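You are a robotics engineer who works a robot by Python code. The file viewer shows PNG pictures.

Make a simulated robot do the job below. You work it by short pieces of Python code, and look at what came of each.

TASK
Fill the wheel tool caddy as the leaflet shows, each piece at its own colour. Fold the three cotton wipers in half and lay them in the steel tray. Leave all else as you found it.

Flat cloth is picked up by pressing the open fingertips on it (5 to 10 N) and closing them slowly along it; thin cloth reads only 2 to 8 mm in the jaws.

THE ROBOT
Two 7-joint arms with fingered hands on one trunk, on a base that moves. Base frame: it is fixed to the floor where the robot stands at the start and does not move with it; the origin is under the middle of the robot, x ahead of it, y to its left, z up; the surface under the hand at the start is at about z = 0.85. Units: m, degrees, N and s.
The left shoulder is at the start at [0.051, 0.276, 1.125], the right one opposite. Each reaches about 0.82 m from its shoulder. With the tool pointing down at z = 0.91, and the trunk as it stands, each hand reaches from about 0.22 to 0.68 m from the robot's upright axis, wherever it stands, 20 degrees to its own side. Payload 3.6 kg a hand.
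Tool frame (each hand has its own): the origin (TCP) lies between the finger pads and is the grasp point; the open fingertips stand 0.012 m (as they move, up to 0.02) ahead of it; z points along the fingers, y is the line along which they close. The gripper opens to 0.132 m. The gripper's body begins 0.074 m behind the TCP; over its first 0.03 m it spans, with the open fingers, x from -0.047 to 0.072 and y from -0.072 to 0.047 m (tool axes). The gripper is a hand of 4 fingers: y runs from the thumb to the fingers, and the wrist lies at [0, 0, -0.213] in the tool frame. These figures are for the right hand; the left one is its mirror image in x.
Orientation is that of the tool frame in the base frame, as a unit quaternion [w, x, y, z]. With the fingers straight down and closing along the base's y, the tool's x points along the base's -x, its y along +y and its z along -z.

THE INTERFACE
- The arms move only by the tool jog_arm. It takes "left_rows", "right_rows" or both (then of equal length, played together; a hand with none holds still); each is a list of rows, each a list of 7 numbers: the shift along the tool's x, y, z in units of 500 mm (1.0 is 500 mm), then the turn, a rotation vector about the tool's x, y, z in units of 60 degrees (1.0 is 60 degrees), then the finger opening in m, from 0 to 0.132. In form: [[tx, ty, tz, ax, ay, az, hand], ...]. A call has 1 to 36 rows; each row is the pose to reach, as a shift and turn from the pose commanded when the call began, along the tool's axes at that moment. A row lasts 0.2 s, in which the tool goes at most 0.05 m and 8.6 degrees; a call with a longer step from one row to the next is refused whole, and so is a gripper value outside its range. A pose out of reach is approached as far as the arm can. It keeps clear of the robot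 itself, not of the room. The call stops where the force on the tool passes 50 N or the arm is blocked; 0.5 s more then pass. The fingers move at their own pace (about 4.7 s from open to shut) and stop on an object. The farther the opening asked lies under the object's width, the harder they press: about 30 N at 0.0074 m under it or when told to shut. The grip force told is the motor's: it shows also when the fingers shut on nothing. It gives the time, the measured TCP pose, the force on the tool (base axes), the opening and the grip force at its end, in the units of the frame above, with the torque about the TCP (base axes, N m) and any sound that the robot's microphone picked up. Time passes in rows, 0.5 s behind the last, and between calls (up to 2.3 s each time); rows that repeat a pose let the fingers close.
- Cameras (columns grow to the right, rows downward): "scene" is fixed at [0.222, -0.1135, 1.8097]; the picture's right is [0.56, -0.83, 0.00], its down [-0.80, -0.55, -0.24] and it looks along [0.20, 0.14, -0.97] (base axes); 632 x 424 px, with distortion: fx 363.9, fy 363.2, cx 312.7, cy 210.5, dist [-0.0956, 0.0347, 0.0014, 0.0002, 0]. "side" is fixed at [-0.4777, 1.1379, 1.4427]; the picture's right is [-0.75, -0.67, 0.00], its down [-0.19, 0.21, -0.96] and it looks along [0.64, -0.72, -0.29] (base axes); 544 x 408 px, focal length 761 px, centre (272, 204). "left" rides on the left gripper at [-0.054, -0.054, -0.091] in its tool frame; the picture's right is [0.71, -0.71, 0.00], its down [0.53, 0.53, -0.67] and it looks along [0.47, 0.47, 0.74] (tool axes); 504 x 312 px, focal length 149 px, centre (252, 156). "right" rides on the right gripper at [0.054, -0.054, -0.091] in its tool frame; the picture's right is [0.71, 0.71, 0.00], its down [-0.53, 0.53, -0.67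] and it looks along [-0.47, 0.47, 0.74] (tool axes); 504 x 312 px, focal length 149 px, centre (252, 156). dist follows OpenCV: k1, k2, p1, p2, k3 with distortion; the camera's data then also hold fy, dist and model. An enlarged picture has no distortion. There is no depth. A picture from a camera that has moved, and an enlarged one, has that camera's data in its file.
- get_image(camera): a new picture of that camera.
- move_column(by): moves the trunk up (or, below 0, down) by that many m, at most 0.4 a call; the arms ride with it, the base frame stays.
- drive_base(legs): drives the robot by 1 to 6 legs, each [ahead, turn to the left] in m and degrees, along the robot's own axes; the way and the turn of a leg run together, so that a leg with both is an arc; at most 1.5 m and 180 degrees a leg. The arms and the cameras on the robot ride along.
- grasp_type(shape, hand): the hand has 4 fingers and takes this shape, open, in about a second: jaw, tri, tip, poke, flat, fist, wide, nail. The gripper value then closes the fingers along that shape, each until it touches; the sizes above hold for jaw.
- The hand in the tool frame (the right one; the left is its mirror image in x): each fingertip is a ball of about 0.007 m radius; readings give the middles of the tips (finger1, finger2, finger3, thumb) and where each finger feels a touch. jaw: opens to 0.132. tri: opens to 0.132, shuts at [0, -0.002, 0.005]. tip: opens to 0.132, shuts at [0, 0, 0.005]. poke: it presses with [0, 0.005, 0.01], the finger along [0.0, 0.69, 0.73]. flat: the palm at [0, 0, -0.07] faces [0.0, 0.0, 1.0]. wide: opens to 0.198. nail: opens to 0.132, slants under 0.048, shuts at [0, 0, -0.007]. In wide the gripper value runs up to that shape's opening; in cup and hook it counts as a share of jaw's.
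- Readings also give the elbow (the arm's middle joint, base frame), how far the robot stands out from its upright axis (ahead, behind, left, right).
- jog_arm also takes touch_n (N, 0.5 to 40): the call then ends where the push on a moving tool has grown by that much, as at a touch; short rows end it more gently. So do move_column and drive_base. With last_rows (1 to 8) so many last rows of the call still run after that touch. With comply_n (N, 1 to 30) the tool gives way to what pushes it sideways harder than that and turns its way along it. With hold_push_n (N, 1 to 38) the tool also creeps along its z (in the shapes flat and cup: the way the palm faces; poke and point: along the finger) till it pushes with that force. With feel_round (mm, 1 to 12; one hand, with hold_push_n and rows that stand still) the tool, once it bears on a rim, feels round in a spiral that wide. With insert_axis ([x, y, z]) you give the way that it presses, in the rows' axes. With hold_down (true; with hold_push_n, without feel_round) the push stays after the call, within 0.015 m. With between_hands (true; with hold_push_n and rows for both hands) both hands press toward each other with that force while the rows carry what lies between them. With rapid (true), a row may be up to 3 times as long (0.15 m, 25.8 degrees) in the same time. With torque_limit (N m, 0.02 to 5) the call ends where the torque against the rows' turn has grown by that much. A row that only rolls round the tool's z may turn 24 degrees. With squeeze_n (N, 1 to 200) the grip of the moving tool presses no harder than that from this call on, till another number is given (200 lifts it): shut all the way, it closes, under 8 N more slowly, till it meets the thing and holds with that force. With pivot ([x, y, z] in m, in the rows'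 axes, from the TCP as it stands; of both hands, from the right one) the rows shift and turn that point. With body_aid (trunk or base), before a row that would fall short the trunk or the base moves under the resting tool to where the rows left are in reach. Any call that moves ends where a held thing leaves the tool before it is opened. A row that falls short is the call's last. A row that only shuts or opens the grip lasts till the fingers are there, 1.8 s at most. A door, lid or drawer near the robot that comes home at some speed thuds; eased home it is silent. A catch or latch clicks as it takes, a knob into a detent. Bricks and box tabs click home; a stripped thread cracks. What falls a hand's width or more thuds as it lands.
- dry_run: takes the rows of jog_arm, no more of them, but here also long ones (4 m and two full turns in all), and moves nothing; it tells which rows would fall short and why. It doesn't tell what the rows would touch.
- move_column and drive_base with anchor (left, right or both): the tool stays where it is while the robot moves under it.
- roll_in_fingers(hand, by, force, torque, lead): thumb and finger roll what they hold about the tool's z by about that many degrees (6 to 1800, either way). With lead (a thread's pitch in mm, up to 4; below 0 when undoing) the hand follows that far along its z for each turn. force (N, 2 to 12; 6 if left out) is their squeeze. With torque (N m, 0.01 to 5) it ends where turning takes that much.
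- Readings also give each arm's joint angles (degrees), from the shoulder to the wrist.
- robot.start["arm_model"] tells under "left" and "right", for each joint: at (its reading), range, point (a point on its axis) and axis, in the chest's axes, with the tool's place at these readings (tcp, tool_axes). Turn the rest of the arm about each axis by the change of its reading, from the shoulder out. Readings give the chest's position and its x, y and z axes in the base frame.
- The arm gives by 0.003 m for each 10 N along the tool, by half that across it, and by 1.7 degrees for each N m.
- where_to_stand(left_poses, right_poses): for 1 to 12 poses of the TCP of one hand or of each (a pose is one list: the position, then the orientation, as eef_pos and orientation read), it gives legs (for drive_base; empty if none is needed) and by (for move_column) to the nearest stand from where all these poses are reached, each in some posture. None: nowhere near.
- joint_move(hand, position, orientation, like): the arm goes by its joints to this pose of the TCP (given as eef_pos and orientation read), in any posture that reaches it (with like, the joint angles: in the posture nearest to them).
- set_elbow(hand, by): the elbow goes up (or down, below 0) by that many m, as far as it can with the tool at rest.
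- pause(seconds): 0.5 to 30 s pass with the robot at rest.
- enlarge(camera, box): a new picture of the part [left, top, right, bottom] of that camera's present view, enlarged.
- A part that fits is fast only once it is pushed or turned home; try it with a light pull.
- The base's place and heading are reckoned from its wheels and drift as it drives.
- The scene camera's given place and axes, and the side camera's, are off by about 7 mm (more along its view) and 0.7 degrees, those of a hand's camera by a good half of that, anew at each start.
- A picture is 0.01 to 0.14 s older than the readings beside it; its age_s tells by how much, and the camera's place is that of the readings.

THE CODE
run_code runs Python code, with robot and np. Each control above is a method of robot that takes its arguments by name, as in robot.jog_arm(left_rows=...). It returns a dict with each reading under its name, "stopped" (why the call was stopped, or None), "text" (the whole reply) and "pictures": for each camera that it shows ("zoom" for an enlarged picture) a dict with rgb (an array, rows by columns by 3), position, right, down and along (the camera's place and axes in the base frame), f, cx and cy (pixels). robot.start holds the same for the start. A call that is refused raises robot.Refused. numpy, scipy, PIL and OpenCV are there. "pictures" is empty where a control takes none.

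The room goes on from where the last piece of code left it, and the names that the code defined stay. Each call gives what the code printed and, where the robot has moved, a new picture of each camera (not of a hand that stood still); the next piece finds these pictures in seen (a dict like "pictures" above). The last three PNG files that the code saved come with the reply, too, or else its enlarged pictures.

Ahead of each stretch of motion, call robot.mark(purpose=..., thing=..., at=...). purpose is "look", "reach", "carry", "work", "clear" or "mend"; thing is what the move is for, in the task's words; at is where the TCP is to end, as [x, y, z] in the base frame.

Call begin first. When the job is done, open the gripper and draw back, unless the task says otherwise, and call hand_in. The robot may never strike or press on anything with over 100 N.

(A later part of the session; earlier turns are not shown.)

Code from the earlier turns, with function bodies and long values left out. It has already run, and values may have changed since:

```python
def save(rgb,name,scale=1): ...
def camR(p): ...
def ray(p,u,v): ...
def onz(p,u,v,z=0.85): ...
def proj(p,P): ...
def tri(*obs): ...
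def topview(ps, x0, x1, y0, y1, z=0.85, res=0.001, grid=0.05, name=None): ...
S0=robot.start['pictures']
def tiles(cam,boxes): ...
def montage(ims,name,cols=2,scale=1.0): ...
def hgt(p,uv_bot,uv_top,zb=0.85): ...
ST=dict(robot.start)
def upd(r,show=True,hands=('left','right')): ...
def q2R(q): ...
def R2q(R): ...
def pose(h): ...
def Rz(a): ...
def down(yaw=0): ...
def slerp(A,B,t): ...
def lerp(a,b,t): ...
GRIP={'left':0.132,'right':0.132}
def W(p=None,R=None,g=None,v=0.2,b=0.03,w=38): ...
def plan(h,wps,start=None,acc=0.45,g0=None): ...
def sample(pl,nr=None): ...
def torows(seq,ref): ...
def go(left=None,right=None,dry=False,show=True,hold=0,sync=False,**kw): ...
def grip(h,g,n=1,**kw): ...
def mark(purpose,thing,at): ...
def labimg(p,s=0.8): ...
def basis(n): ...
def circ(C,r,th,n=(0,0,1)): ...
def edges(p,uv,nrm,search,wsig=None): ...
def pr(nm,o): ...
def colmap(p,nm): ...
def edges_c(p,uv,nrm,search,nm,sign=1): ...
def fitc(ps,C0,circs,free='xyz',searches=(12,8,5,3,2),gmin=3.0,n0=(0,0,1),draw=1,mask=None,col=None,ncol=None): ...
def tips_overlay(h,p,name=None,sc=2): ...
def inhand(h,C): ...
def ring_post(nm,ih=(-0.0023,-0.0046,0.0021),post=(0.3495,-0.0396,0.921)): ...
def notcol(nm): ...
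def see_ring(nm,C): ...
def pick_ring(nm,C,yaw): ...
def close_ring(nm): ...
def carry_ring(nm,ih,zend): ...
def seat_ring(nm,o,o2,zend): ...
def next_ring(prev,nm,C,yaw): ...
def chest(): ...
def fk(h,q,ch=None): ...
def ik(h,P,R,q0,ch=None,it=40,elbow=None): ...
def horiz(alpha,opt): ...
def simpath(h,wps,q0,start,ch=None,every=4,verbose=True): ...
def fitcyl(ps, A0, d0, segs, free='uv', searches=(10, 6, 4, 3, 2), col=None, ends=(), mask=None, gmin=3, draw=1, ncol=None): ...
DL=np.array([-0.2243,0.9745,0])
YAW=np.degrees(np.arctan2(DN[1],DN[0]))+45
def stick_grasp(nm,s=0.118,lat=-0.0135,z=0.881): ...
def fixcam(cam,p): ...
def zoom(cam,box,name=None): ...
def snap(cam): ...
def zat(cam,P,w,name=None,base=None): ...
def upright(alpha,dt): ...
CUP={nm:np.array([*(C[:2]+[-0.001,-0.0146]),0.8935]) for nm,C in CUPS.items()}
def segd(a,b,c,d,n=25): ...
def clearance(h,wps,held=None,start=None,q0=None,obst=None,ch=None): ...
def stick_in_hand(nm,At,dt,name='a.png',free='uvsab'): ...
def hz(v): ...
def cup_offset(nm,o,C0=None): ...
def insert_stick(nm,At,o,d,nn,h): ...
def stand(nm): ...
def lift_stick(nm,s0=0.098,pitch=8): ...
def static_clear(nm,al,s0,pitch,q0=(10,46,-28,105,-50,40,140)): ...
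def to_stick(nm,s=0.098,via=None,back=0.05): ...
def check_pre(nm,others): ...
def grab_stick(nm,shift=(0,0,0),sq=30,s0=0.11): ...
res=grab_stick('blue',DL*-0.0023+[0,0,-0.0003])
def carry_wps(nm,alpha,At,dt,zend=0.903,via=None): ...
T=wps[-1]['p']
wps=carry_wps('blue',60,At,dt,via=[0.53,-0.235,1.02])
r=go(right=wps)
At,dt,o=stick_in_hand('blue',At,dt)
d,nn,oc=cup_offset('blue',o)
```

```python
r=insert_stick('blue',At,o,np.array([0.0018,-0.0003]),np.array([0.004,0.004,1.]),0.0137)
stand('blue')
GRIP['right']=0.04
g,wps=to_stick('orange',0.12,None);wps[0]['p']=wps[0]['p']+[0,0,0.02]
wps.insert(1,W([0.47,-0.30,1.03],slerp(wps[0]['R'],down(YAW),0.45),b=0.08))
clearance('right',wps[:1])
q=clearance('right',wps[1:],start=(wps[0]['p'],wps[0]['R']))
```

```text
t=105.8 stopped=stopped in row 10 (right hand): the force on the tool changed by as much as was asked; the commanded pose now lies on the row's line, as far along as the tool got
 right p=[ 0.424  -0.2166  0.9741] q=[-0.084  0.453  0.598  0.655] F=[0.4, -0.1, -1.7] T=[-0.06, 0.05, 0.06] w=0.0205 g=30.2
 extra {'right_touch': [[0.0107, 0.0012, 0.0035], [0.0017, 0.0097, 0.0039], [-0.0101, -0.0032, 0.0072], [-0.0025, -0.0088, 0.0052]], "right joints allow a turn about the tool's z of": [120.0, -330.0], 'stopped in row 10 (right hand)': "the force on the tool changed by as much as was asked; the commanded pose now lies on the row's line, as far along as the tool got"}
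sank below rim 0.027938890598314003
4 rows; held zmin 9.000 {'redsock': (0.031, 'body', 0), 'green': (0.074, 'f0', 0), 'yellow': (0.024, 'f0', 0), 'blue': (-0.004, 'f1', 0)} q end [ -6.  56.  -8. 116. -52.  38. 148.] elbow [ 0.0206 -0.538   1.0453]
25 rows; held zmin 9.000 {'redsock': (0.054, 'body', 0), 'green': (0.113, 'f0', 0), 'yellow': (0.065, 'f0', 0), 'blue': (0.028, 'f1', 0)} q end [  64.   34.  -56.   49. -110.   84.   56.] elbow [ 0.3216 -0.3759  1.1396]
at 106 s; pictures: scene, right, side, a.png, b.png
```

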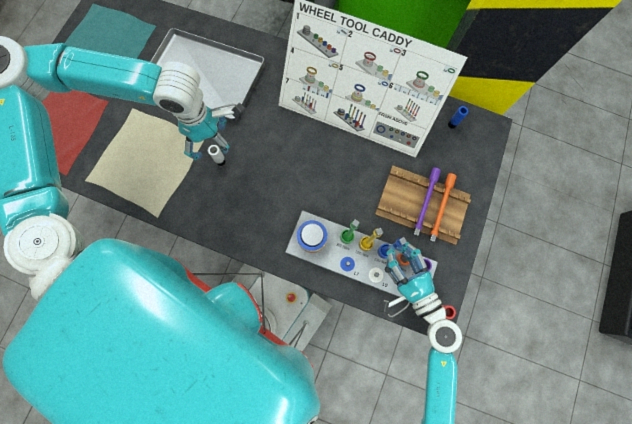

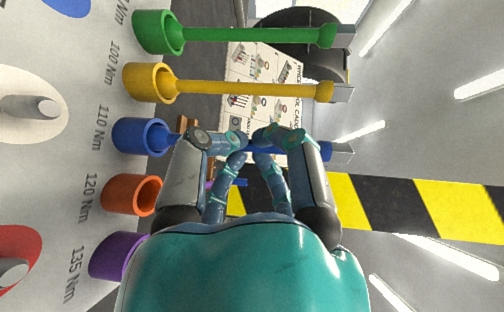

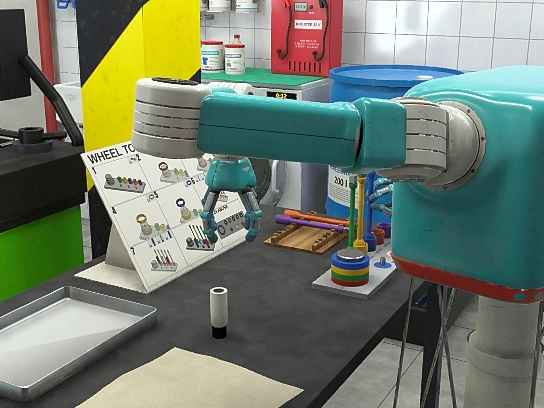

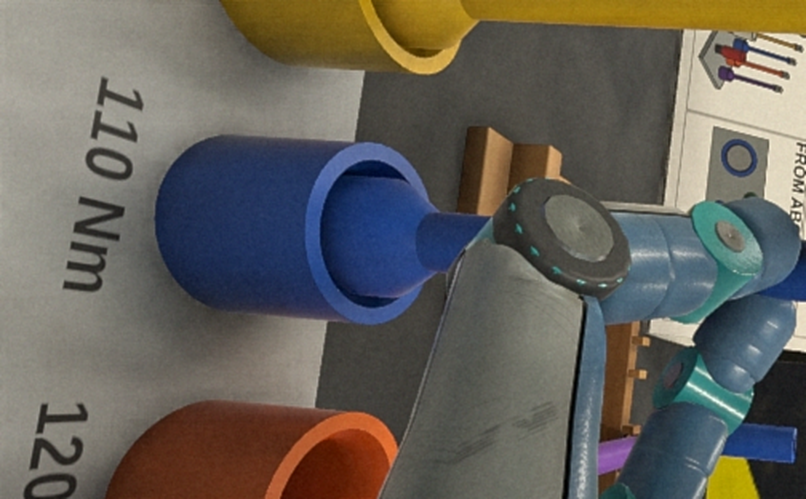

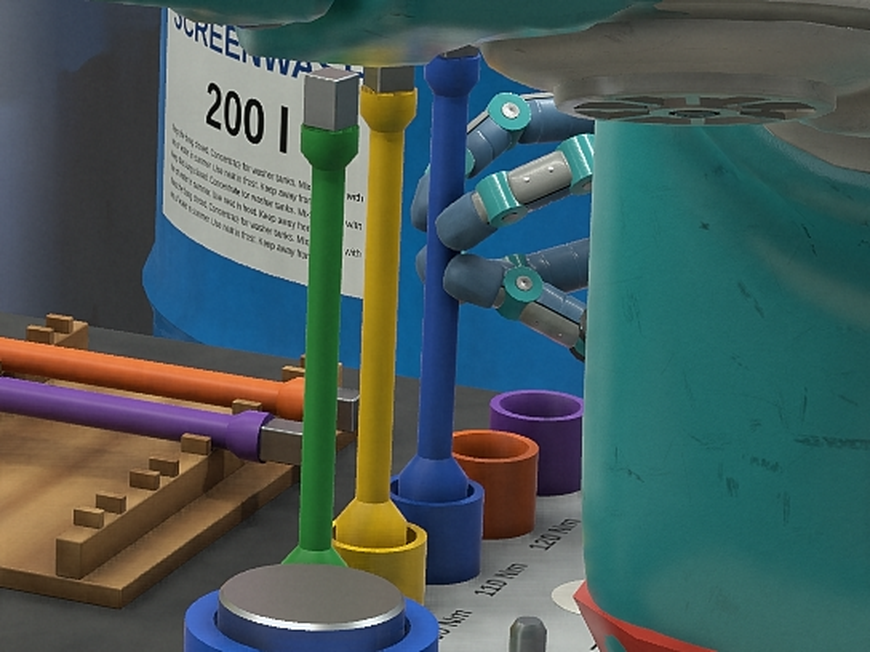

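```python
mark('clear','blue torque stick',wps[0]['p'])
grip('right',0.04)
mark('reach','orange torque stick',g)
r=go(right=wps)
check_pre('orange',['purple'])
```

```text
t=107.0 stopped=None
 right p=[ 0.4249 -0.2168  0.9738] q=[-0.084  0.453  0.598  0.655] F=[0.1, -0.3, 0.5] T=[-0.06, 0.04, 0.03] w=0.0412 g=0.0
 extra {'left_mean force': [-0.31, 0.11, 0.36], 'right_mean force': [0.18, -0.29, -0.16], "right joints allow a turn about the tool's z of": [120.0, -330.0]}
t=112.8 stopped=None
 right p=[ 0.5929 -0.2848  0.8849] q=[ 0.001 -0.486  0.874  0.   ] F=[0.3, 0.0, 0.6] T=[-0.01, 0.05, 0.0] w=0.0405 g=0.1
 extra {"right joints allow a turn about the tool's z of": [120.0, -230.0]}
orange lat resid 0.0003 k 0.79 32 32 row 145.97051146712346
purple lat resid -0.0004 k 1.22 46 46 row 178.96408041845828
tcp lat -0.0006 z 0.8849
stick offset lat 0.0015 z -0.0016
at 113 s; pictures: scene, right, side, a.png, b.png
```

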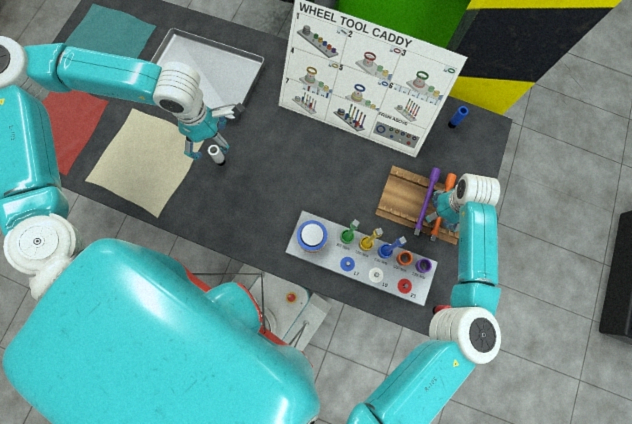

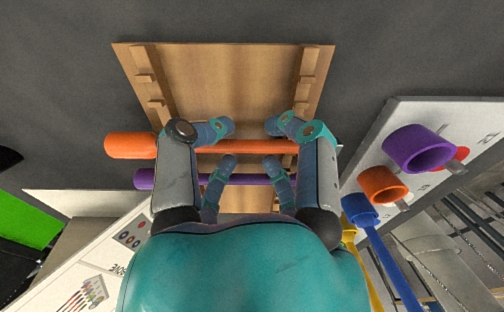

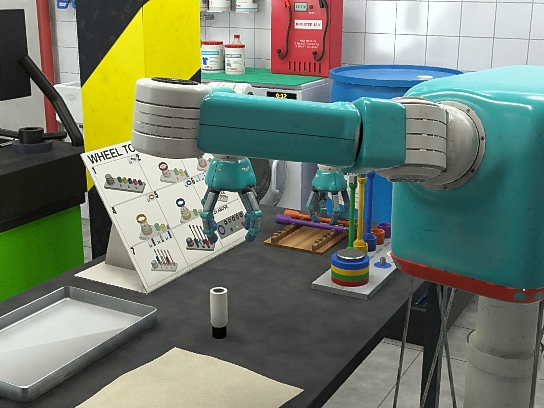

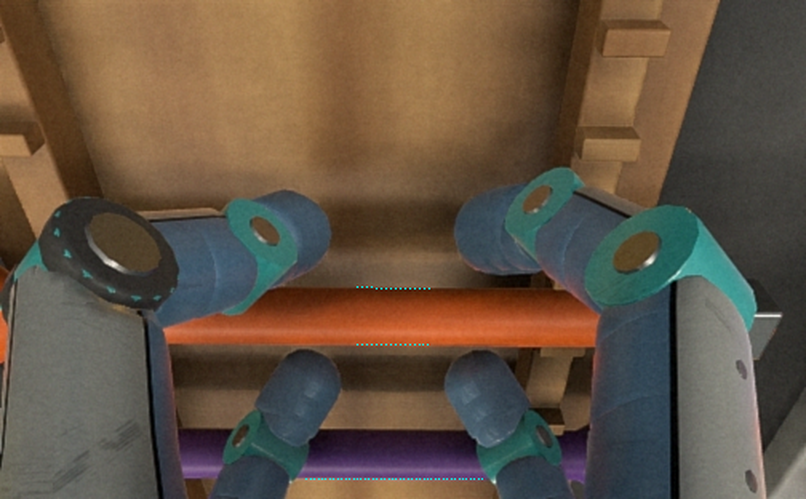

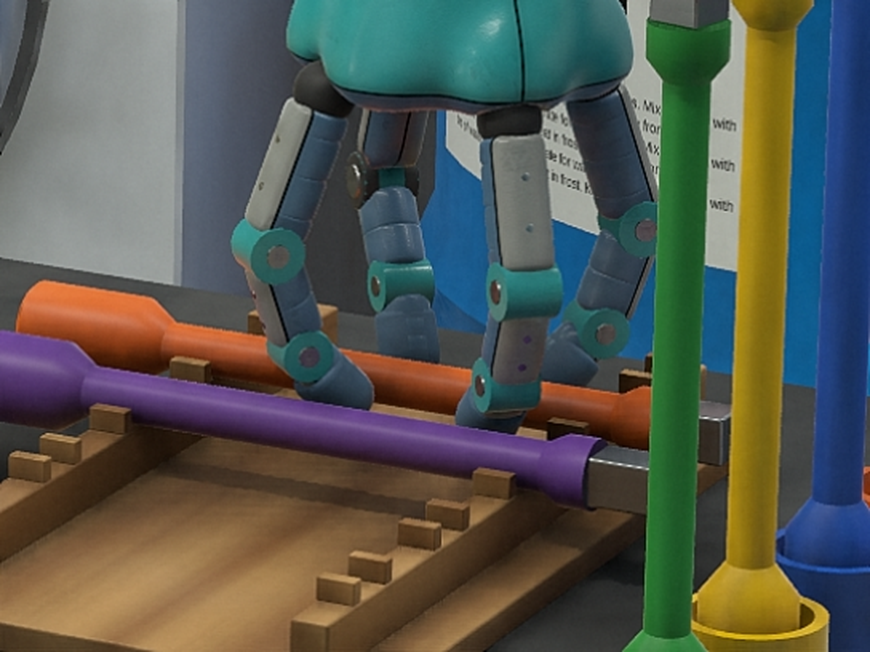

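```python
res=grab_stick('orange',DL*0.001+[0,0,0.0003],s0=0.116)
if res:
    At,dt,o=res
    for al in (50,60,80,90,100):
        wps=carry_wps('orange',al,At,dt);T=wps[-1]['p'];print(al,end=' ')
        clearance('right',wps+[W(T-[0,0,0.043])],(At,At+dt*0.195,0.012))
```

```text
t=114.5 stopped=None
 right p=[ 0.5927 -0.2831  0.8855] q=[ 0.001 -0.486  0.874  0.   ] F=[0.4, 0.0, 0.2] T=[0.03, 0.07, 0.03] w=0.0247 g=27.3
 extra {'left_mean force': [-0.38, 0.08, 0.23], 'right_mean force': [0.34, -0.07, 0.23], 'right_touch': [[0.0122, 0.0033, 0.0081], [0.0034, 0.0102, 0.0075], [-0.0101, -0.0032, 0.0076], [-0.0031, -0.0108, 0.0049]], "right joints allow a turn about the tool's z of": [120.0, -230.0]}
[[0.0129, -0.0005, 0.0024], [0.0, 0.0118, 0.003], [-0.0125, 0.0003, 0.003], [0.0002, -0.0124, 0.0011]]
t=115.7 stopped=None
 right p=[ 0.5889 -0.283   0.9459] q=[ 0.001 -0.485  0.875  0.   ] F=[0.0, -0.4, -2.1] T=[0.03, 0.08, 0.0] w=0.0245 g=30.0
 extra {'right_touch': [[0.0111, 0.003, 0.0078], [0.0022, 0.0104, 0.0072], [-0.0097, -0.0029, 0.0084], [-0.0031, -0.01, 0.0061]], "right joints allow a turn about the tool's z of": [110.0, -230.0]}
orange [ 0.7024 -0.2578  0.9365] dr 0.0000 n [-0.978  -0.2086  0.0099] 161 / 202 0.34
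 in hand end [-0.0815 -0.0829  0.0097] dir [ 0.6951  0.7188 -0.0118] s0 0.1163 lat -0.0010 z 0.0083 pitch 0.7 yaw -1.0
50 24 rows; held zmin 0.860 {'redsock': (0.007, 'body', 23), 'green': (0.118, 'held', 11), 'yellow': (0.068, 'held', 11), 'blue': (0.023, 'held', 10)} q end [ -7.  43.  -8. 108. -52.  34. 137.] elbow [ 0.0137 -0.4928  0.9944]
60 23 rows; held zmin 0.860 {'redsock': (-0.007, 'body', 22), 'green': (0.122, 'held', 11), 'yellow': (0.072, 'held', 11), 'blue': (0.025, 'f0', 22)} q end [ -1.  45.  -9. 101. -47.  47. 134.] elbow [ 0.0427 -0.4998  1.0016]
80 21 rows; held zmin 0.860 {'redsock': (-0.001, 'body', 20), 'green': (0.129, 'held', 10), 'yellow': (0.078, 'held', 9), 'blue': (0.027, 'held', 20)} q end [ 13.  46. -14.  83. -42.  72. 130.] elbow [ 0.1132 -0.4983  1.017 ]
90 20 rows; held zmin 0.860 {'redsock': (0.017, 'body', 19), 'green': (0.131, 'held', 18), 'yellow': (0.079, 'held', 19), 'blue': (0.027, 'held', 19)} q end [ 21.  45. -17.  72. -42.  85. 129.] elbow [ 0.1522 -0.4871  1.025 ]
100 20 rows; held zmin 0.860 {'redsock': (0.024, 'cam', 19), 'green': (0.131, 'held', 18), 'yellow': (0.079, 'held', 19), 'blue': (0.027, 'held', 19)} q end [ 30.  45. -27.  61. -38.  95. 124.] elbow [ 0.1949 -0.478   1.0467]
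at 116 s; pictures: scene, right, side, b.png, a.png
```

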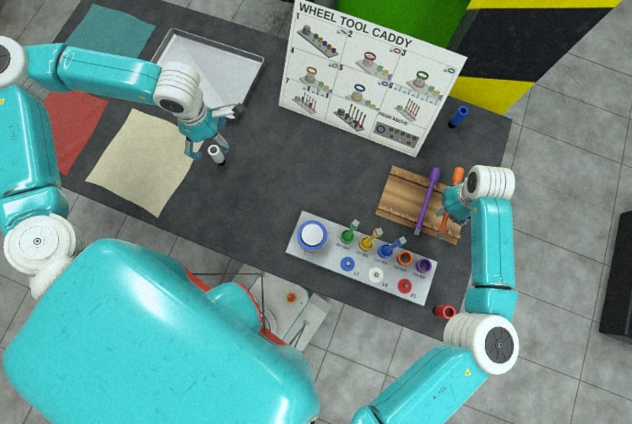

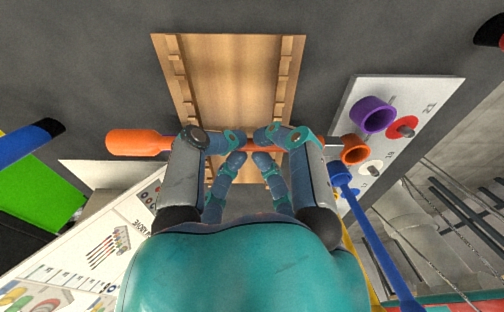

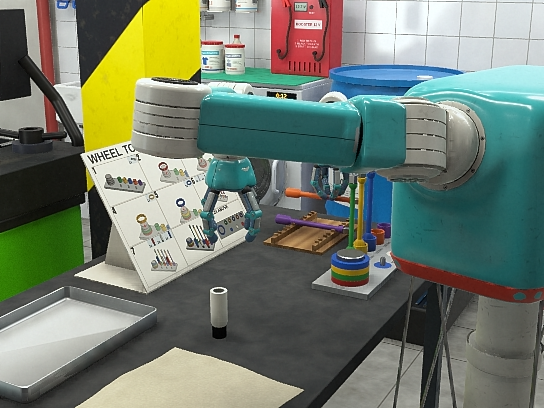

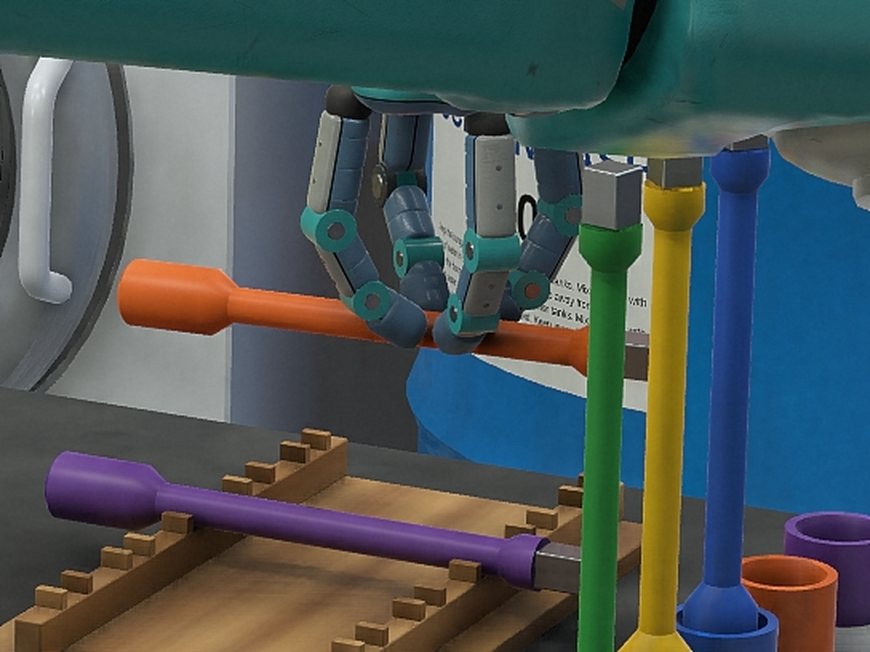

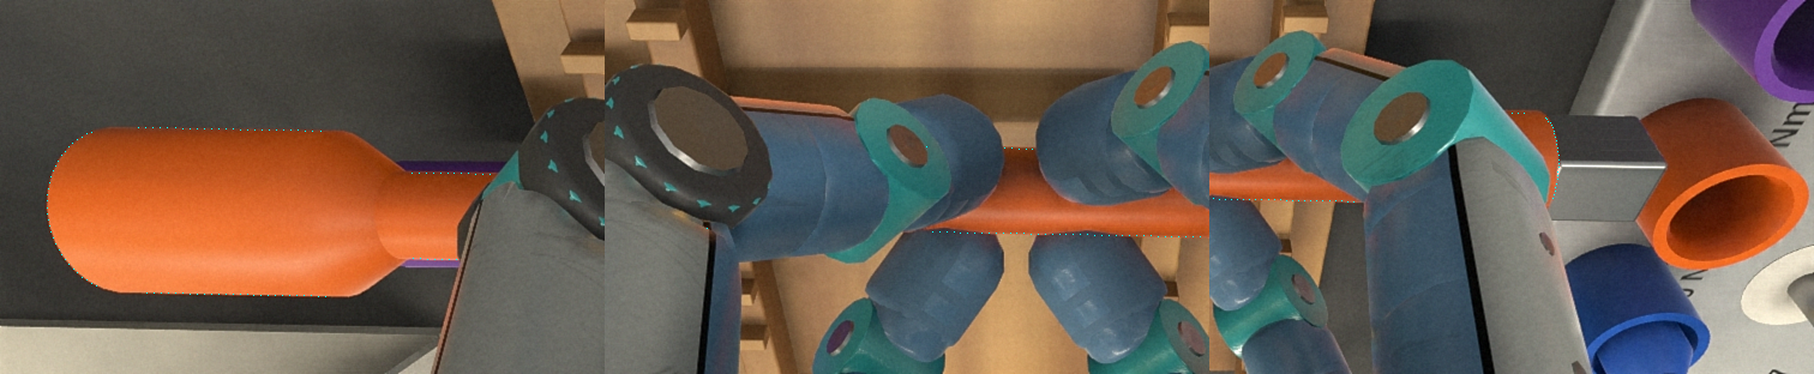

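```python
wps=carry_wps('orange',97,At,dt,zend=0.905,via=[0.535,-0.295,1.02])
rr=go(right=wps,dry=True)
if 'every row is in reach' in rr['text']:
    r=go(right=wps);print(r['right_joint angles'],r['right_elbow'])
    At,dt,o=stick_in_hand('orange',At,dt)
    d,nn,oc=cup_offset('orange',o);print(nn)
    zat('scene',[0.42,-0.38,0.98],130,'c.png',S0['scene'])
```

```text
18 rows: every row is in reach
right fingertips at the last pose, as now bent (base frame): [[0.429, -0.269, 1.031], [0.447, -0.267, 1.03], [0.447, -0.266, 1.013], [0.431, -0.27, 1.013]]
t=119.8 stopped=None
 right p=[ 0.4393 -0.2701  1.0217] q=[-0.302  0.229  0.673  0.635] F=[0.2, -0.5, -1.9] T=[-0.09, 0.0, 0.01] w=0.0247 g=29.7
 extra {'right_touch': [[0.0116, 0.0032, 0.0073], [0.0029, 0.0103, 0.0064], [-0.0103, -0.0038, 0.0066], [-0.0035, -0.0111, 0.0058]], "right joints allow a turn about the tool's z of": [70.0, -320.0]}
[30.0, 54.7, -32.2, 73.3, -27.7, 85.0, 126.3] [0.1797, -0.514, 1.0792]
orange [ 0.4381 -0.262   0.9035] dr 0.0000 n [-0.0106 -0.0148  0.9998] 139 / 170 0.30
 in hand end [-0.0822 -0.0848  0.0095] dir [ 0.706   0.7078 -0.0245] s0 0.1181 lat 0.0017 z 0.0066 pitch 1.4 yaw -0.1
cup [ 0.4381 -0.2629  0.8913] dr 0.0000 n [0. 0. 1.] 137 / 145 0.34
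side stick [ 0.432  -0.2386  0.905 ] dr 0.0000 n [-0.0183  0.      0.9998] 180 / 185 0.21
right-only [-0.     -0.0009 -0.0122] side lateral 0.0000 (right says -0.0005) combined [ 0.0003 -0.0004] side height 0.0145 tilt side -0.015 right -0.017
[-0.0096 -0.0132  1.    ]
at 120 s; pictures: scene, right, side, a.png, b.png, c.png
```

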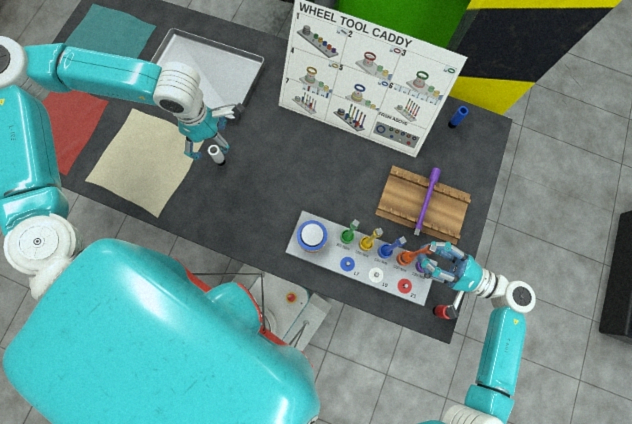

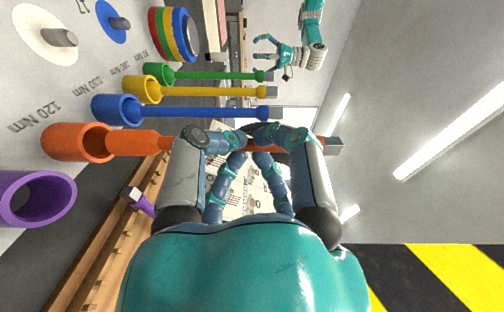

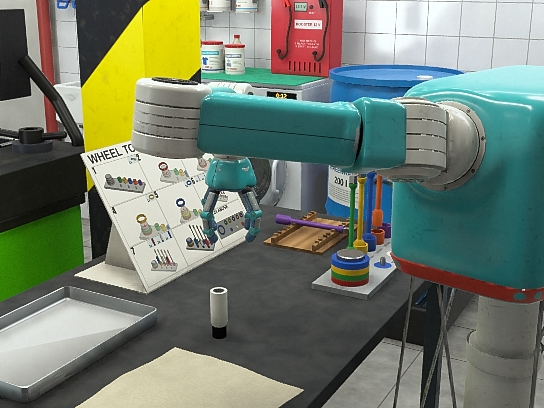

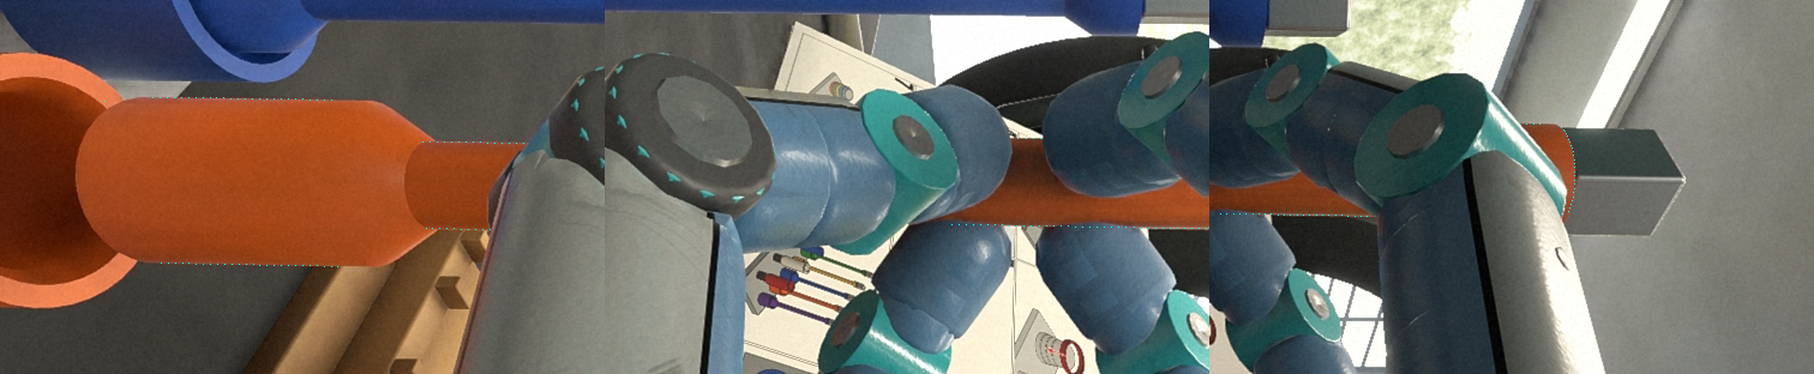

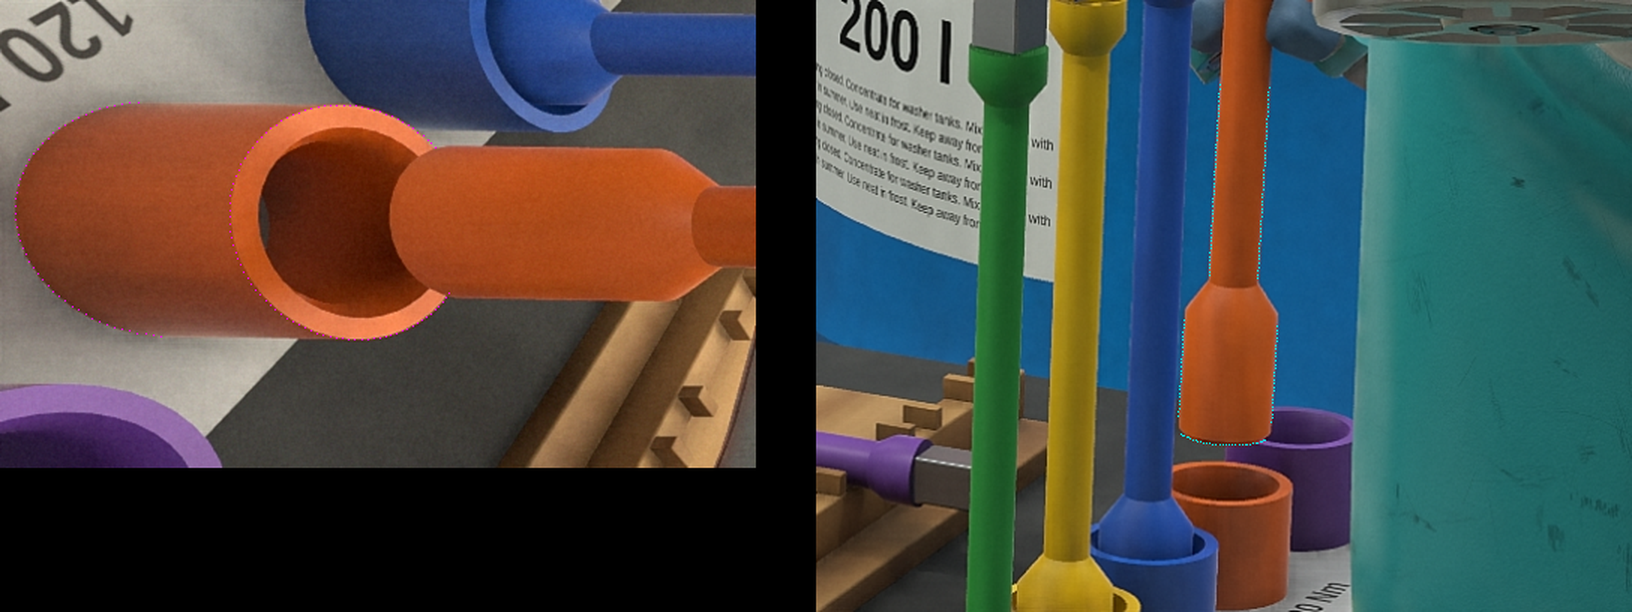

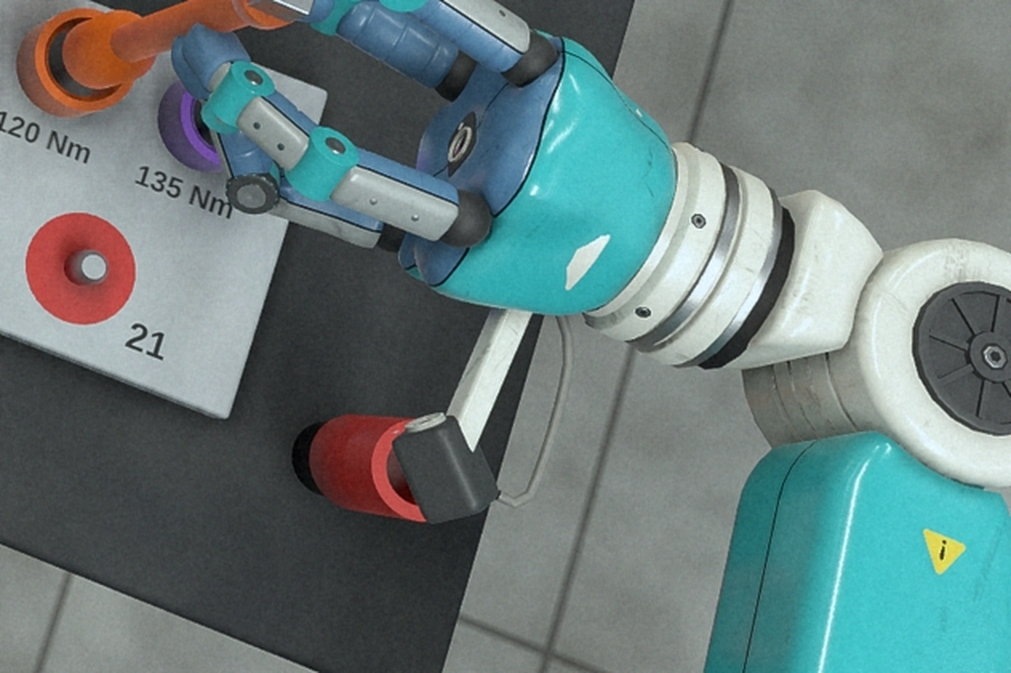

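```python
r=insert_stick('orange',At,o,d,nn,0.0135)
stand('orange')
GRIP['right']=0.04
g,wps=to_stick('purple',0.12,None);wps[0]['p']=wps[0]['p']+[0,0,0.01]
wps.insert(1,W([0.52,-0.325,1.03],slerp(wps[0]['R'],down(YAW),0.45),b=0.08))
clearance('right',wps[:1])
q=clearance('right',wps[1:],start=(wps[0]['p'],wps[0]['R']))
q=clearance('right',wps[2:],start=(wps[1]['p'],wps[1]['R']),q0=[60,45,-50,65,-70,100,90])
```

```text
t=122.5 stopped=stopped in row 10 (right hand): the force on the tool changed by as much as was asked; the commanded pose now lies on the row's line, as far along as the tool got
 right p=[ 0.4398 -0.2691  0.9806] q=[-0.304  0.233  0.677  0.628] F=[0.5, -0.3, -1.5] T=[-0.06, -0.03, 0.03] w=0.0247 g=30.3
 extra {'right_touch': [[0.0115, 0.0023, 0.0074], [0.0033, 0.01, 0.0072], [-0.0106, -0.0027, 0.0079], [-0.003, -0.0112, 0.0064]], "right joints allow a turn about the tool's z of": [70.0, -310.0], 'stopped in row 10 (right hand)': "the force on the tool changed by as much as was asked; the commanded pose now lies on the row's line, as far along as the tool got"}
sank below rim 0.02770007064845581
4 rows; held zmin 9.000 {'redsock': (0.032, 'cam', 0), 'green': (0.141, 'f0', 0), 'yellow': (0.09, 'f0', 0), 'blue': (0.039, 'f0', 0), 'orange': (-0.003, 'f1', 0)} q end [ 33.  55. -33.  61. -28.  95. 123.] elbow [ 0.1907 -0.5115  1.0864]
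row 5 ik err 0.0027553183163064247 [ 62.  45. -48.  30. -50. 115.  94.]
row 6 ik err 0.009852711361405047 [ 68.  43. -59.  22. -49. 115.  84.]
row 7 ik err 0.015475219181253271 [ 74.  38. -69.  14. -49. 115.  75.]
row 8 ik err 0.0064588733558469695 [ 76.  36. -74.  12. -50. 115.  69.]
22 rows; held zmin 9.000 {'redsock': (0.056, 'cam', 0), 'green': (0.149, 'fore', 21), 'yellow': (0.105, 'fore', 21), 'blue': (0.067, 'fore', 21), 'orange': (0.031, 'f0', 1)} q end [ 77.  35. -89.  54. -84.  70.  65.] elbow [ 0.3393 -0.3638  1.1936]
row 0 ik err 0.018734081719980134 [ 75.  37. -61.  11. -61. 115.  71.]
row 1 ik err 0.006363517108243983 [ 76.  36. -65.  12. -61. 115.  67.]
15 rows; held zmin 9.000 {'redsock': (0.151, 'f0', 0), 'green': (0.148, 'fore', 14), 'yellow': (0.103, 'fore', 14), 'blue': (0.062, 'fore', 14), 'orange': (0.033, 'fore', 14)} q end [ 73.  35. -79.  54. -92.  75.  65.] elbow [ 0.335  -0.3673  1.1763]
at 122 s; pictures: scene, right, side, a.png, b.png
```

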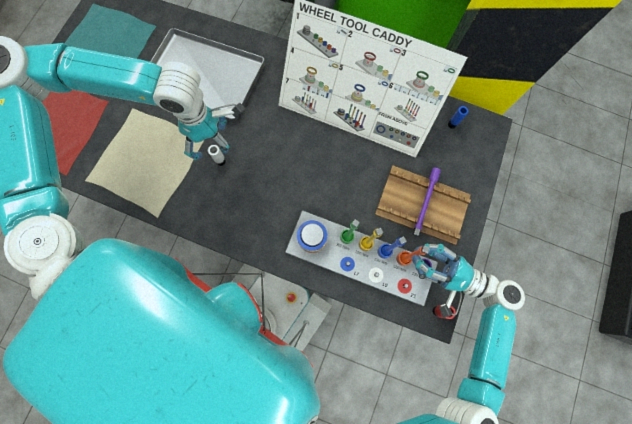

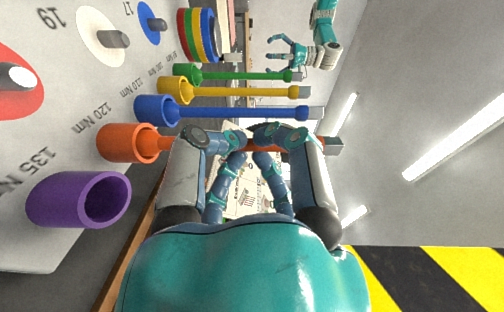

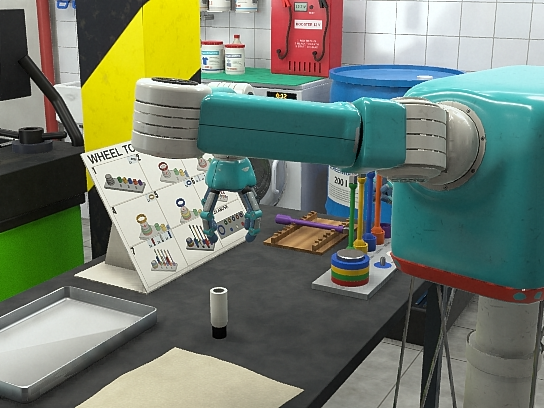

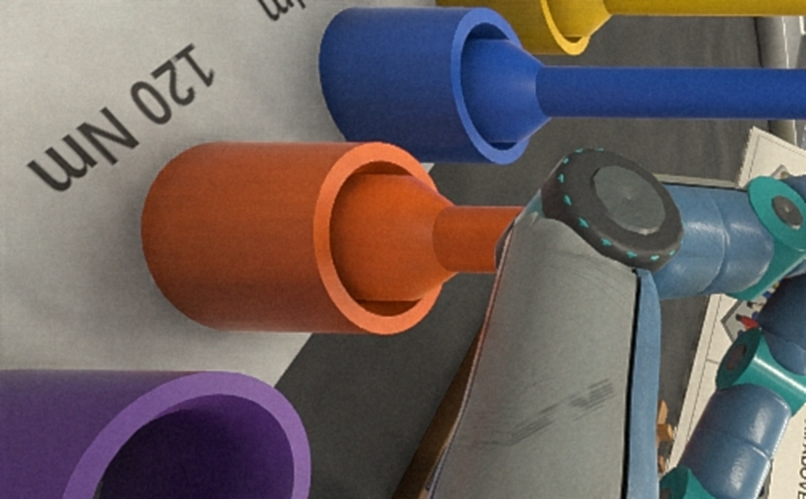

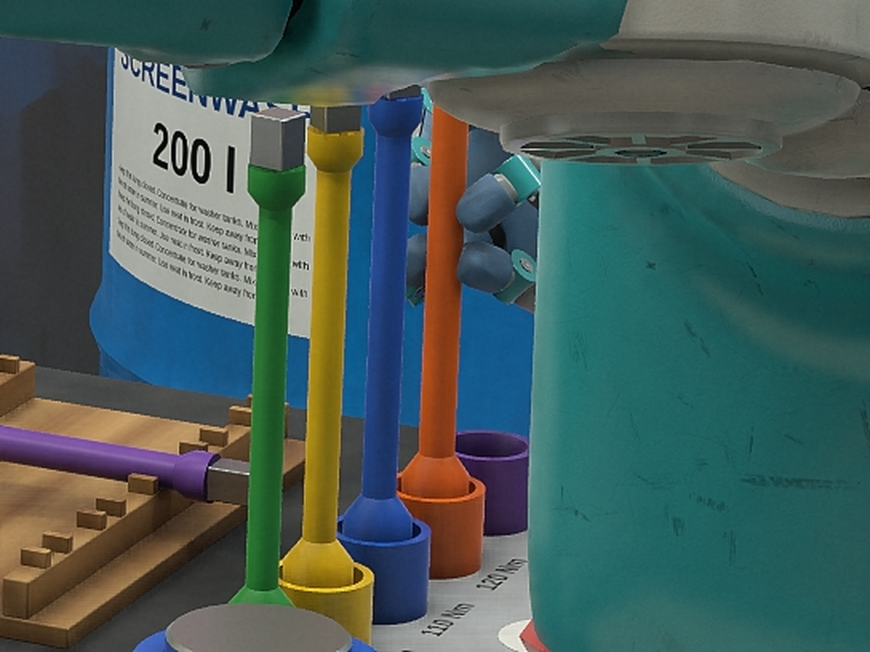

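```python
g,wps=to_stick('purple',0.12,None,back=0.045);wps[0]['p']=wps[0]['p']+[0,0,0.01]
wps.insert(1,W([0.50,-0.325,1.02],slerp(horiz(65,'B'),down(YAW),0.4),b=0.08))
q=clearance('right',wps[1:],start=(wps[0]['p'],wps[0]['R']),q0=[33,55,-33,61,-28,95,123])
q,st=simpath('right',wps,ST['right_joint angles'],pose('right'),every=3)
rr=go(right=wps,dry=True)
```

```text
22 rows; held zmin 9.000 {'redsock': (0.055, 'cam', 0), 'green': (0.144, 'fore', 21), 'yellow': (0.098, 'fore', 21), 'blue': (0.056, 'fore', 21), 'orange': (0.023, 'fore', 21)} q end [  68.   33.  -67.   54. -103.   81.   64.] elbow [ 0.3287 -0.3674  1.1524]
2 [ 34  55 -34  61 -30  94 121] err 0.0000 elb [ 0.196 -0.51   1.09 ] wr [ 0.477 -0.525  1.025]
5 [ 42  56 -35  59 -42  95 109] err 0.0000 elb [ 0.223 -0.506  1.118] wr [ 0.51  -0.52   1.083]
8 [ 51  55 -39  57 -55  95  97] err 0.0000 elb [ 0.251 -0.492  1.144] wr [ 0.54  -0.492  1.131]
11 [ 60  49 -46  53 -68  97  85] err 0.0000 elb [ 0.288 -0.456  1.165] wr [ 0.577 -0.432  1.161]
14 [ 67  44 -53  53 -80  96  75] err 0.0000 elb [ 0.313 -0.423  1.181] wr [ 0.596 -0.36   1.18 ]
17 [ 72  40 -60  56 -92  92  68] err 0.0000 elb [ 0.328 -0.396  1.19 ] wr [ 0.595 -0.286  1.183]
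20 [  70   35  -66   57 -102   83   66] err 0.0000 elb [ 0.33  -0.375  1.166] wr [ 0.584 -0.241  1.127]
23 [  68   33  -67   54 -103   80   64] err 0.0001 elb [ 0.329 -0.367  1.153] wr [ 0.583 -0.24   1.099]
24 rows: every row is in reach
right fingertips at the last pose, as now bent (base frame): [[0.577, -0.25, 0.884], [0.573, -0.233, 0.884], [0.59, -0.229, 0.883], [0.594, -0.246, 0.885]]
at 122 s; pictures: scene, side
```

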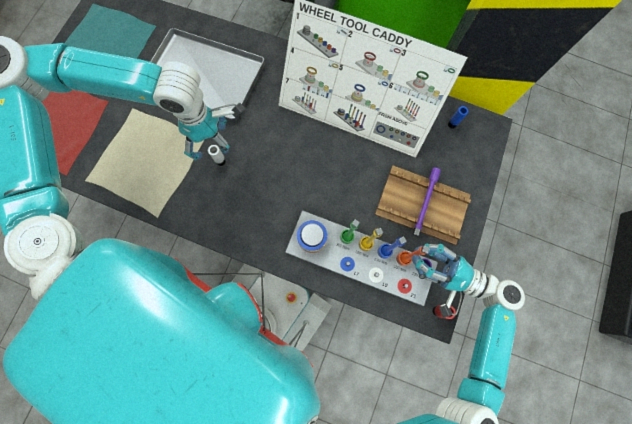

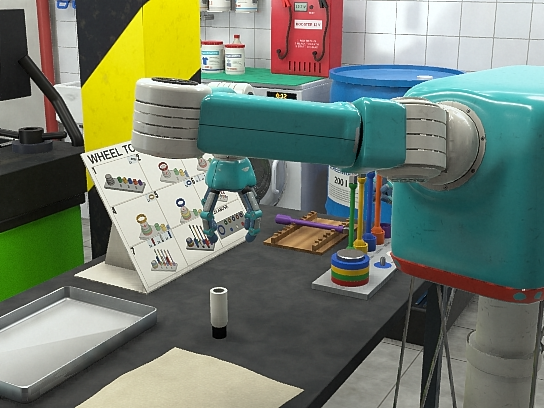

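```python
mark('clear','orange torque stick',wps[0]['p'])
grip('right',0.04)
mark('reach','purple torque stick',g)
r=go(right=wps);print(r['right_joint angles'],r['right_elbow'])
check_pre('purple',[])
```

```text
t=124.0 stopped=None
 right p=[ 0.4398 -0.2691  0.9811] q=[-0.303  0.233  0.677  0.629] F=[0.5, -0.4, 0.4] T=[-0.06, 0.0, 0.05] w=0.0398 g=0.0
 extra {'left_mean force': [-0.32, 0.22, 0.13], 'right_mean force': [0.29, -0.45, -0.15], "right joints allow a turn about the tool's z of": [70.0, -310.0]}
t=129.1 stopped=None
 right p=[ 0.5829 -0.2386  0.8853] q=[ 0.    -0.485  0.875  0.   ] F=[0.4, -0.3, 0.1] T=[0.04, 0.06, 0.0] w=0.0403 g=0.0
 extra {"right joints allow a turn about the tool's z of": [110.0, -230.0]}
[68.3, 33.7, -67.9, 54.7, -101.8, 80.1, 65.1] [0.329, -0.3688, 1.156]
purple lat resid 0.0000 k 0.76 32 32 row 143.6820036997711
tcp lat 0.0014 z 0.8853
at 129 s; pictures: scene, right, side, a.png, b.png
```

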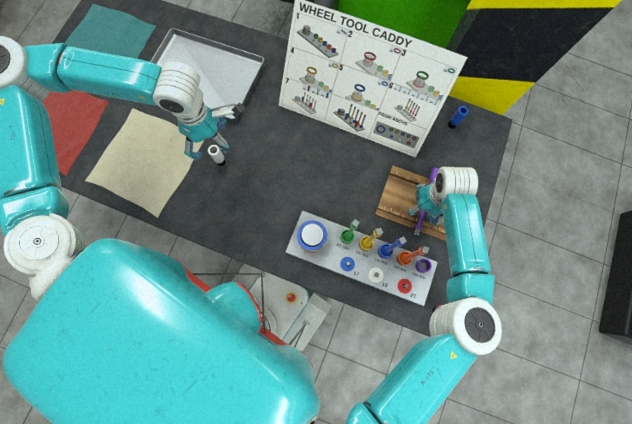

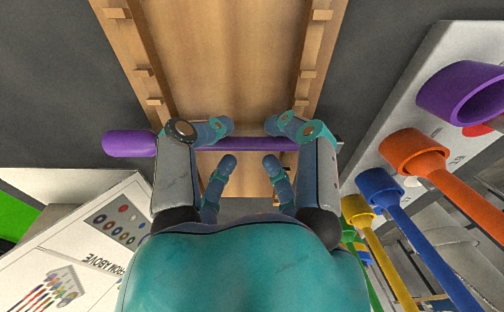

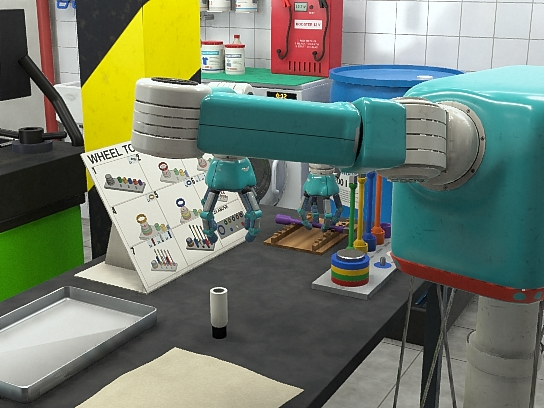

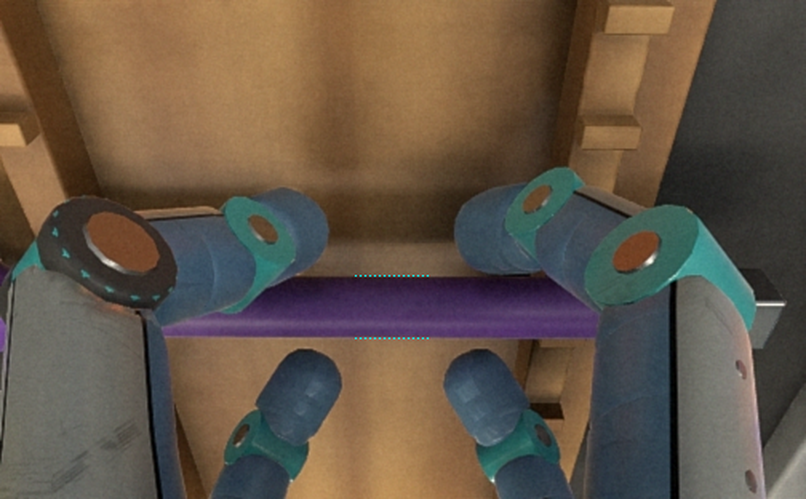

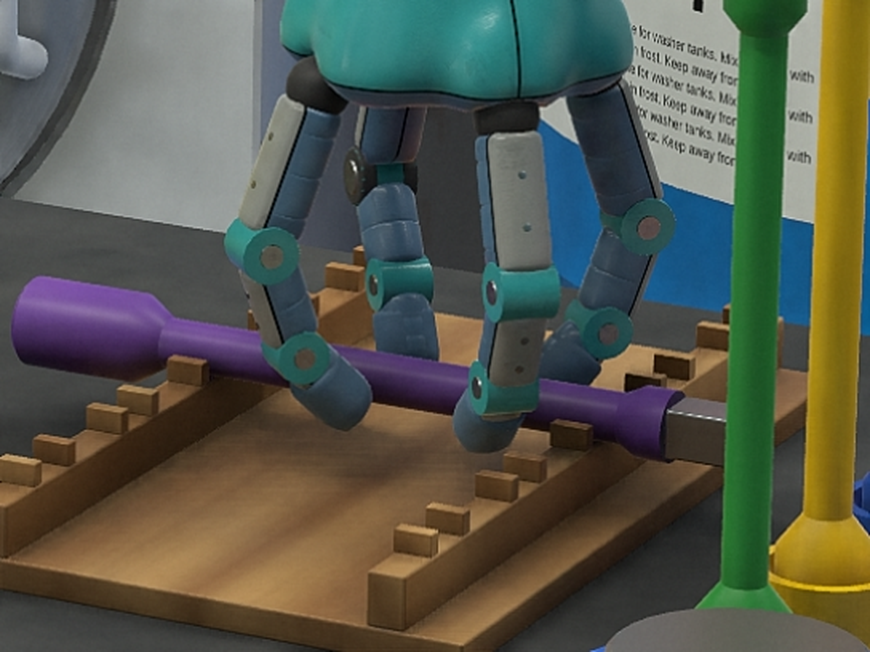

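```python
res=grab_stick('purple',DL*-0.001+[0,0,0.0003],s0=0.116)
if res:
    At,dt,o=res
    for al in (85,90,95,100):
        wps=carry_wps('purple',al,At,dt,zend=0.905,via=[0.535,-0.31,1.015]);wps[0]['R']=slerp(pose('right')[1],upright(65,dt),0.38);T=wps[-1]['p'];print(al,end=' ')
        clearance('right',wps+[W(T-[0,0,0.043])],(At,At+dt*0.195,0.012))
```

```text
t=131.1 stopped=None
 right p=[ 0.5835 -0.2403  0.8853] q=[ 0.    -0.484  0.875  0.   ] F=[0.2, -0.4, 0.3] T=[0.02, 0.08, 0.0] w=0.0218 g=29.8
 extra {'left_mean force': [-0.22, -0.08, 0.03], 'right_mean force': [0.26, -0.31, 0.28], 'right_touch': [[0.0113, 0.0024, 0.0029], [0.002, 0.0113, 0.0032], [-0.0106, -0.0016, 0.0042], [-0.0017, -0.0107, 0.0031]], "right joints allow a turn about the tool's z of": [110.0, -230.0]}
[[0.0133, 0.0003, 0.0034], [-0.0003, 0.0131, 0.0029], [-0.0127, -0.0003, 0.0039], [0.0002, -0.0134, 0.0026]]
t=132.9 stopped=None
 right p=[ 0.5795 -0.2404  0.946 ] q=[-0.001 -0.484  0.875  0.001] F=[0.3, -0.4, -2.6] T=[0.04, 0.14, -0.01] w=0.0218 g=29.7
 extra {'right_touch': [[0.0111, 0.0021, 0.0027], [0.0013, 0.0103, 0.0024], [-0.0112, -0.0027, 0.0044], [-0.0023, -0.0112, 0.0028]], "right joints allow a turn about the tool's z of": [100.0, -240.0]}
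purple [ 0.693  -0.2148  0.9354] dr 0.0000 n [-0.9777 -0.2061  0.0403] 194 / 208 0.27
 in hand end [-0.0821 -0.0826  0.0103] dir [ 0.6942  0.7188 -0.0378] s0 0.1165 lat -0.0017 z 0.0059 pitch 2.2 yaw -1.0
85 21 rows; held zmin 0.862 {'redsock': (0.023, 'cam', 20), 'green': (0.148, 'held', 2), 'yellow': (0.098, 'held', 3), 'blue': (0.051, 'held', 4), 'orange': (0.01, 'held', 8)} q end [ 24.  57. -31.  69. -26.  80. 119.] elbow [ 0.1536 -0.525   1.073 ]
90 20 rows; held zmin 0.862 {'redsock': (0.022, 'cam', 19), 'green': (0.148, 'held', 2), 'yellow': (0.098, 'held', 2), 'blue': (0.051, 'held', 4), 'orange': (0.01, 'held', 7)} q end [ 28.  55. -33.  63. -27.  87. 119.] elbow [ 0.1735 -0.5149  1.0743]
95 20 rows; held zmin 0.862 {'redsock': (0.023, 'cam', 19), 'green': (0.148, 'held', 2), 'yellow': (0.098, 'held', 3), 'blue': (0.051, 'held', 4), 'orange': (0.01, 'held', 7)} q end [ 33.  52. -35.  56. -29.  95. 118.] elbow [ 0.1941 -0.5026  1.0761]
100 20 rows; held zmin 0.862 {'redsock': (0.025, 'cam', 19), 'green': (0.148, 'held', 2), 'yellow': (0.098, 'held', 3), 'blue': (0.051, 'held', 4), 'orange': (0.01, 'held', 7)} q end [ 37.  50. -37.  49. -31. 102. 117.] elbow [ 0.2155 -0.4876  1.0789]
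at 133 s; pictures: scene, right, side, b.png, a.png
```

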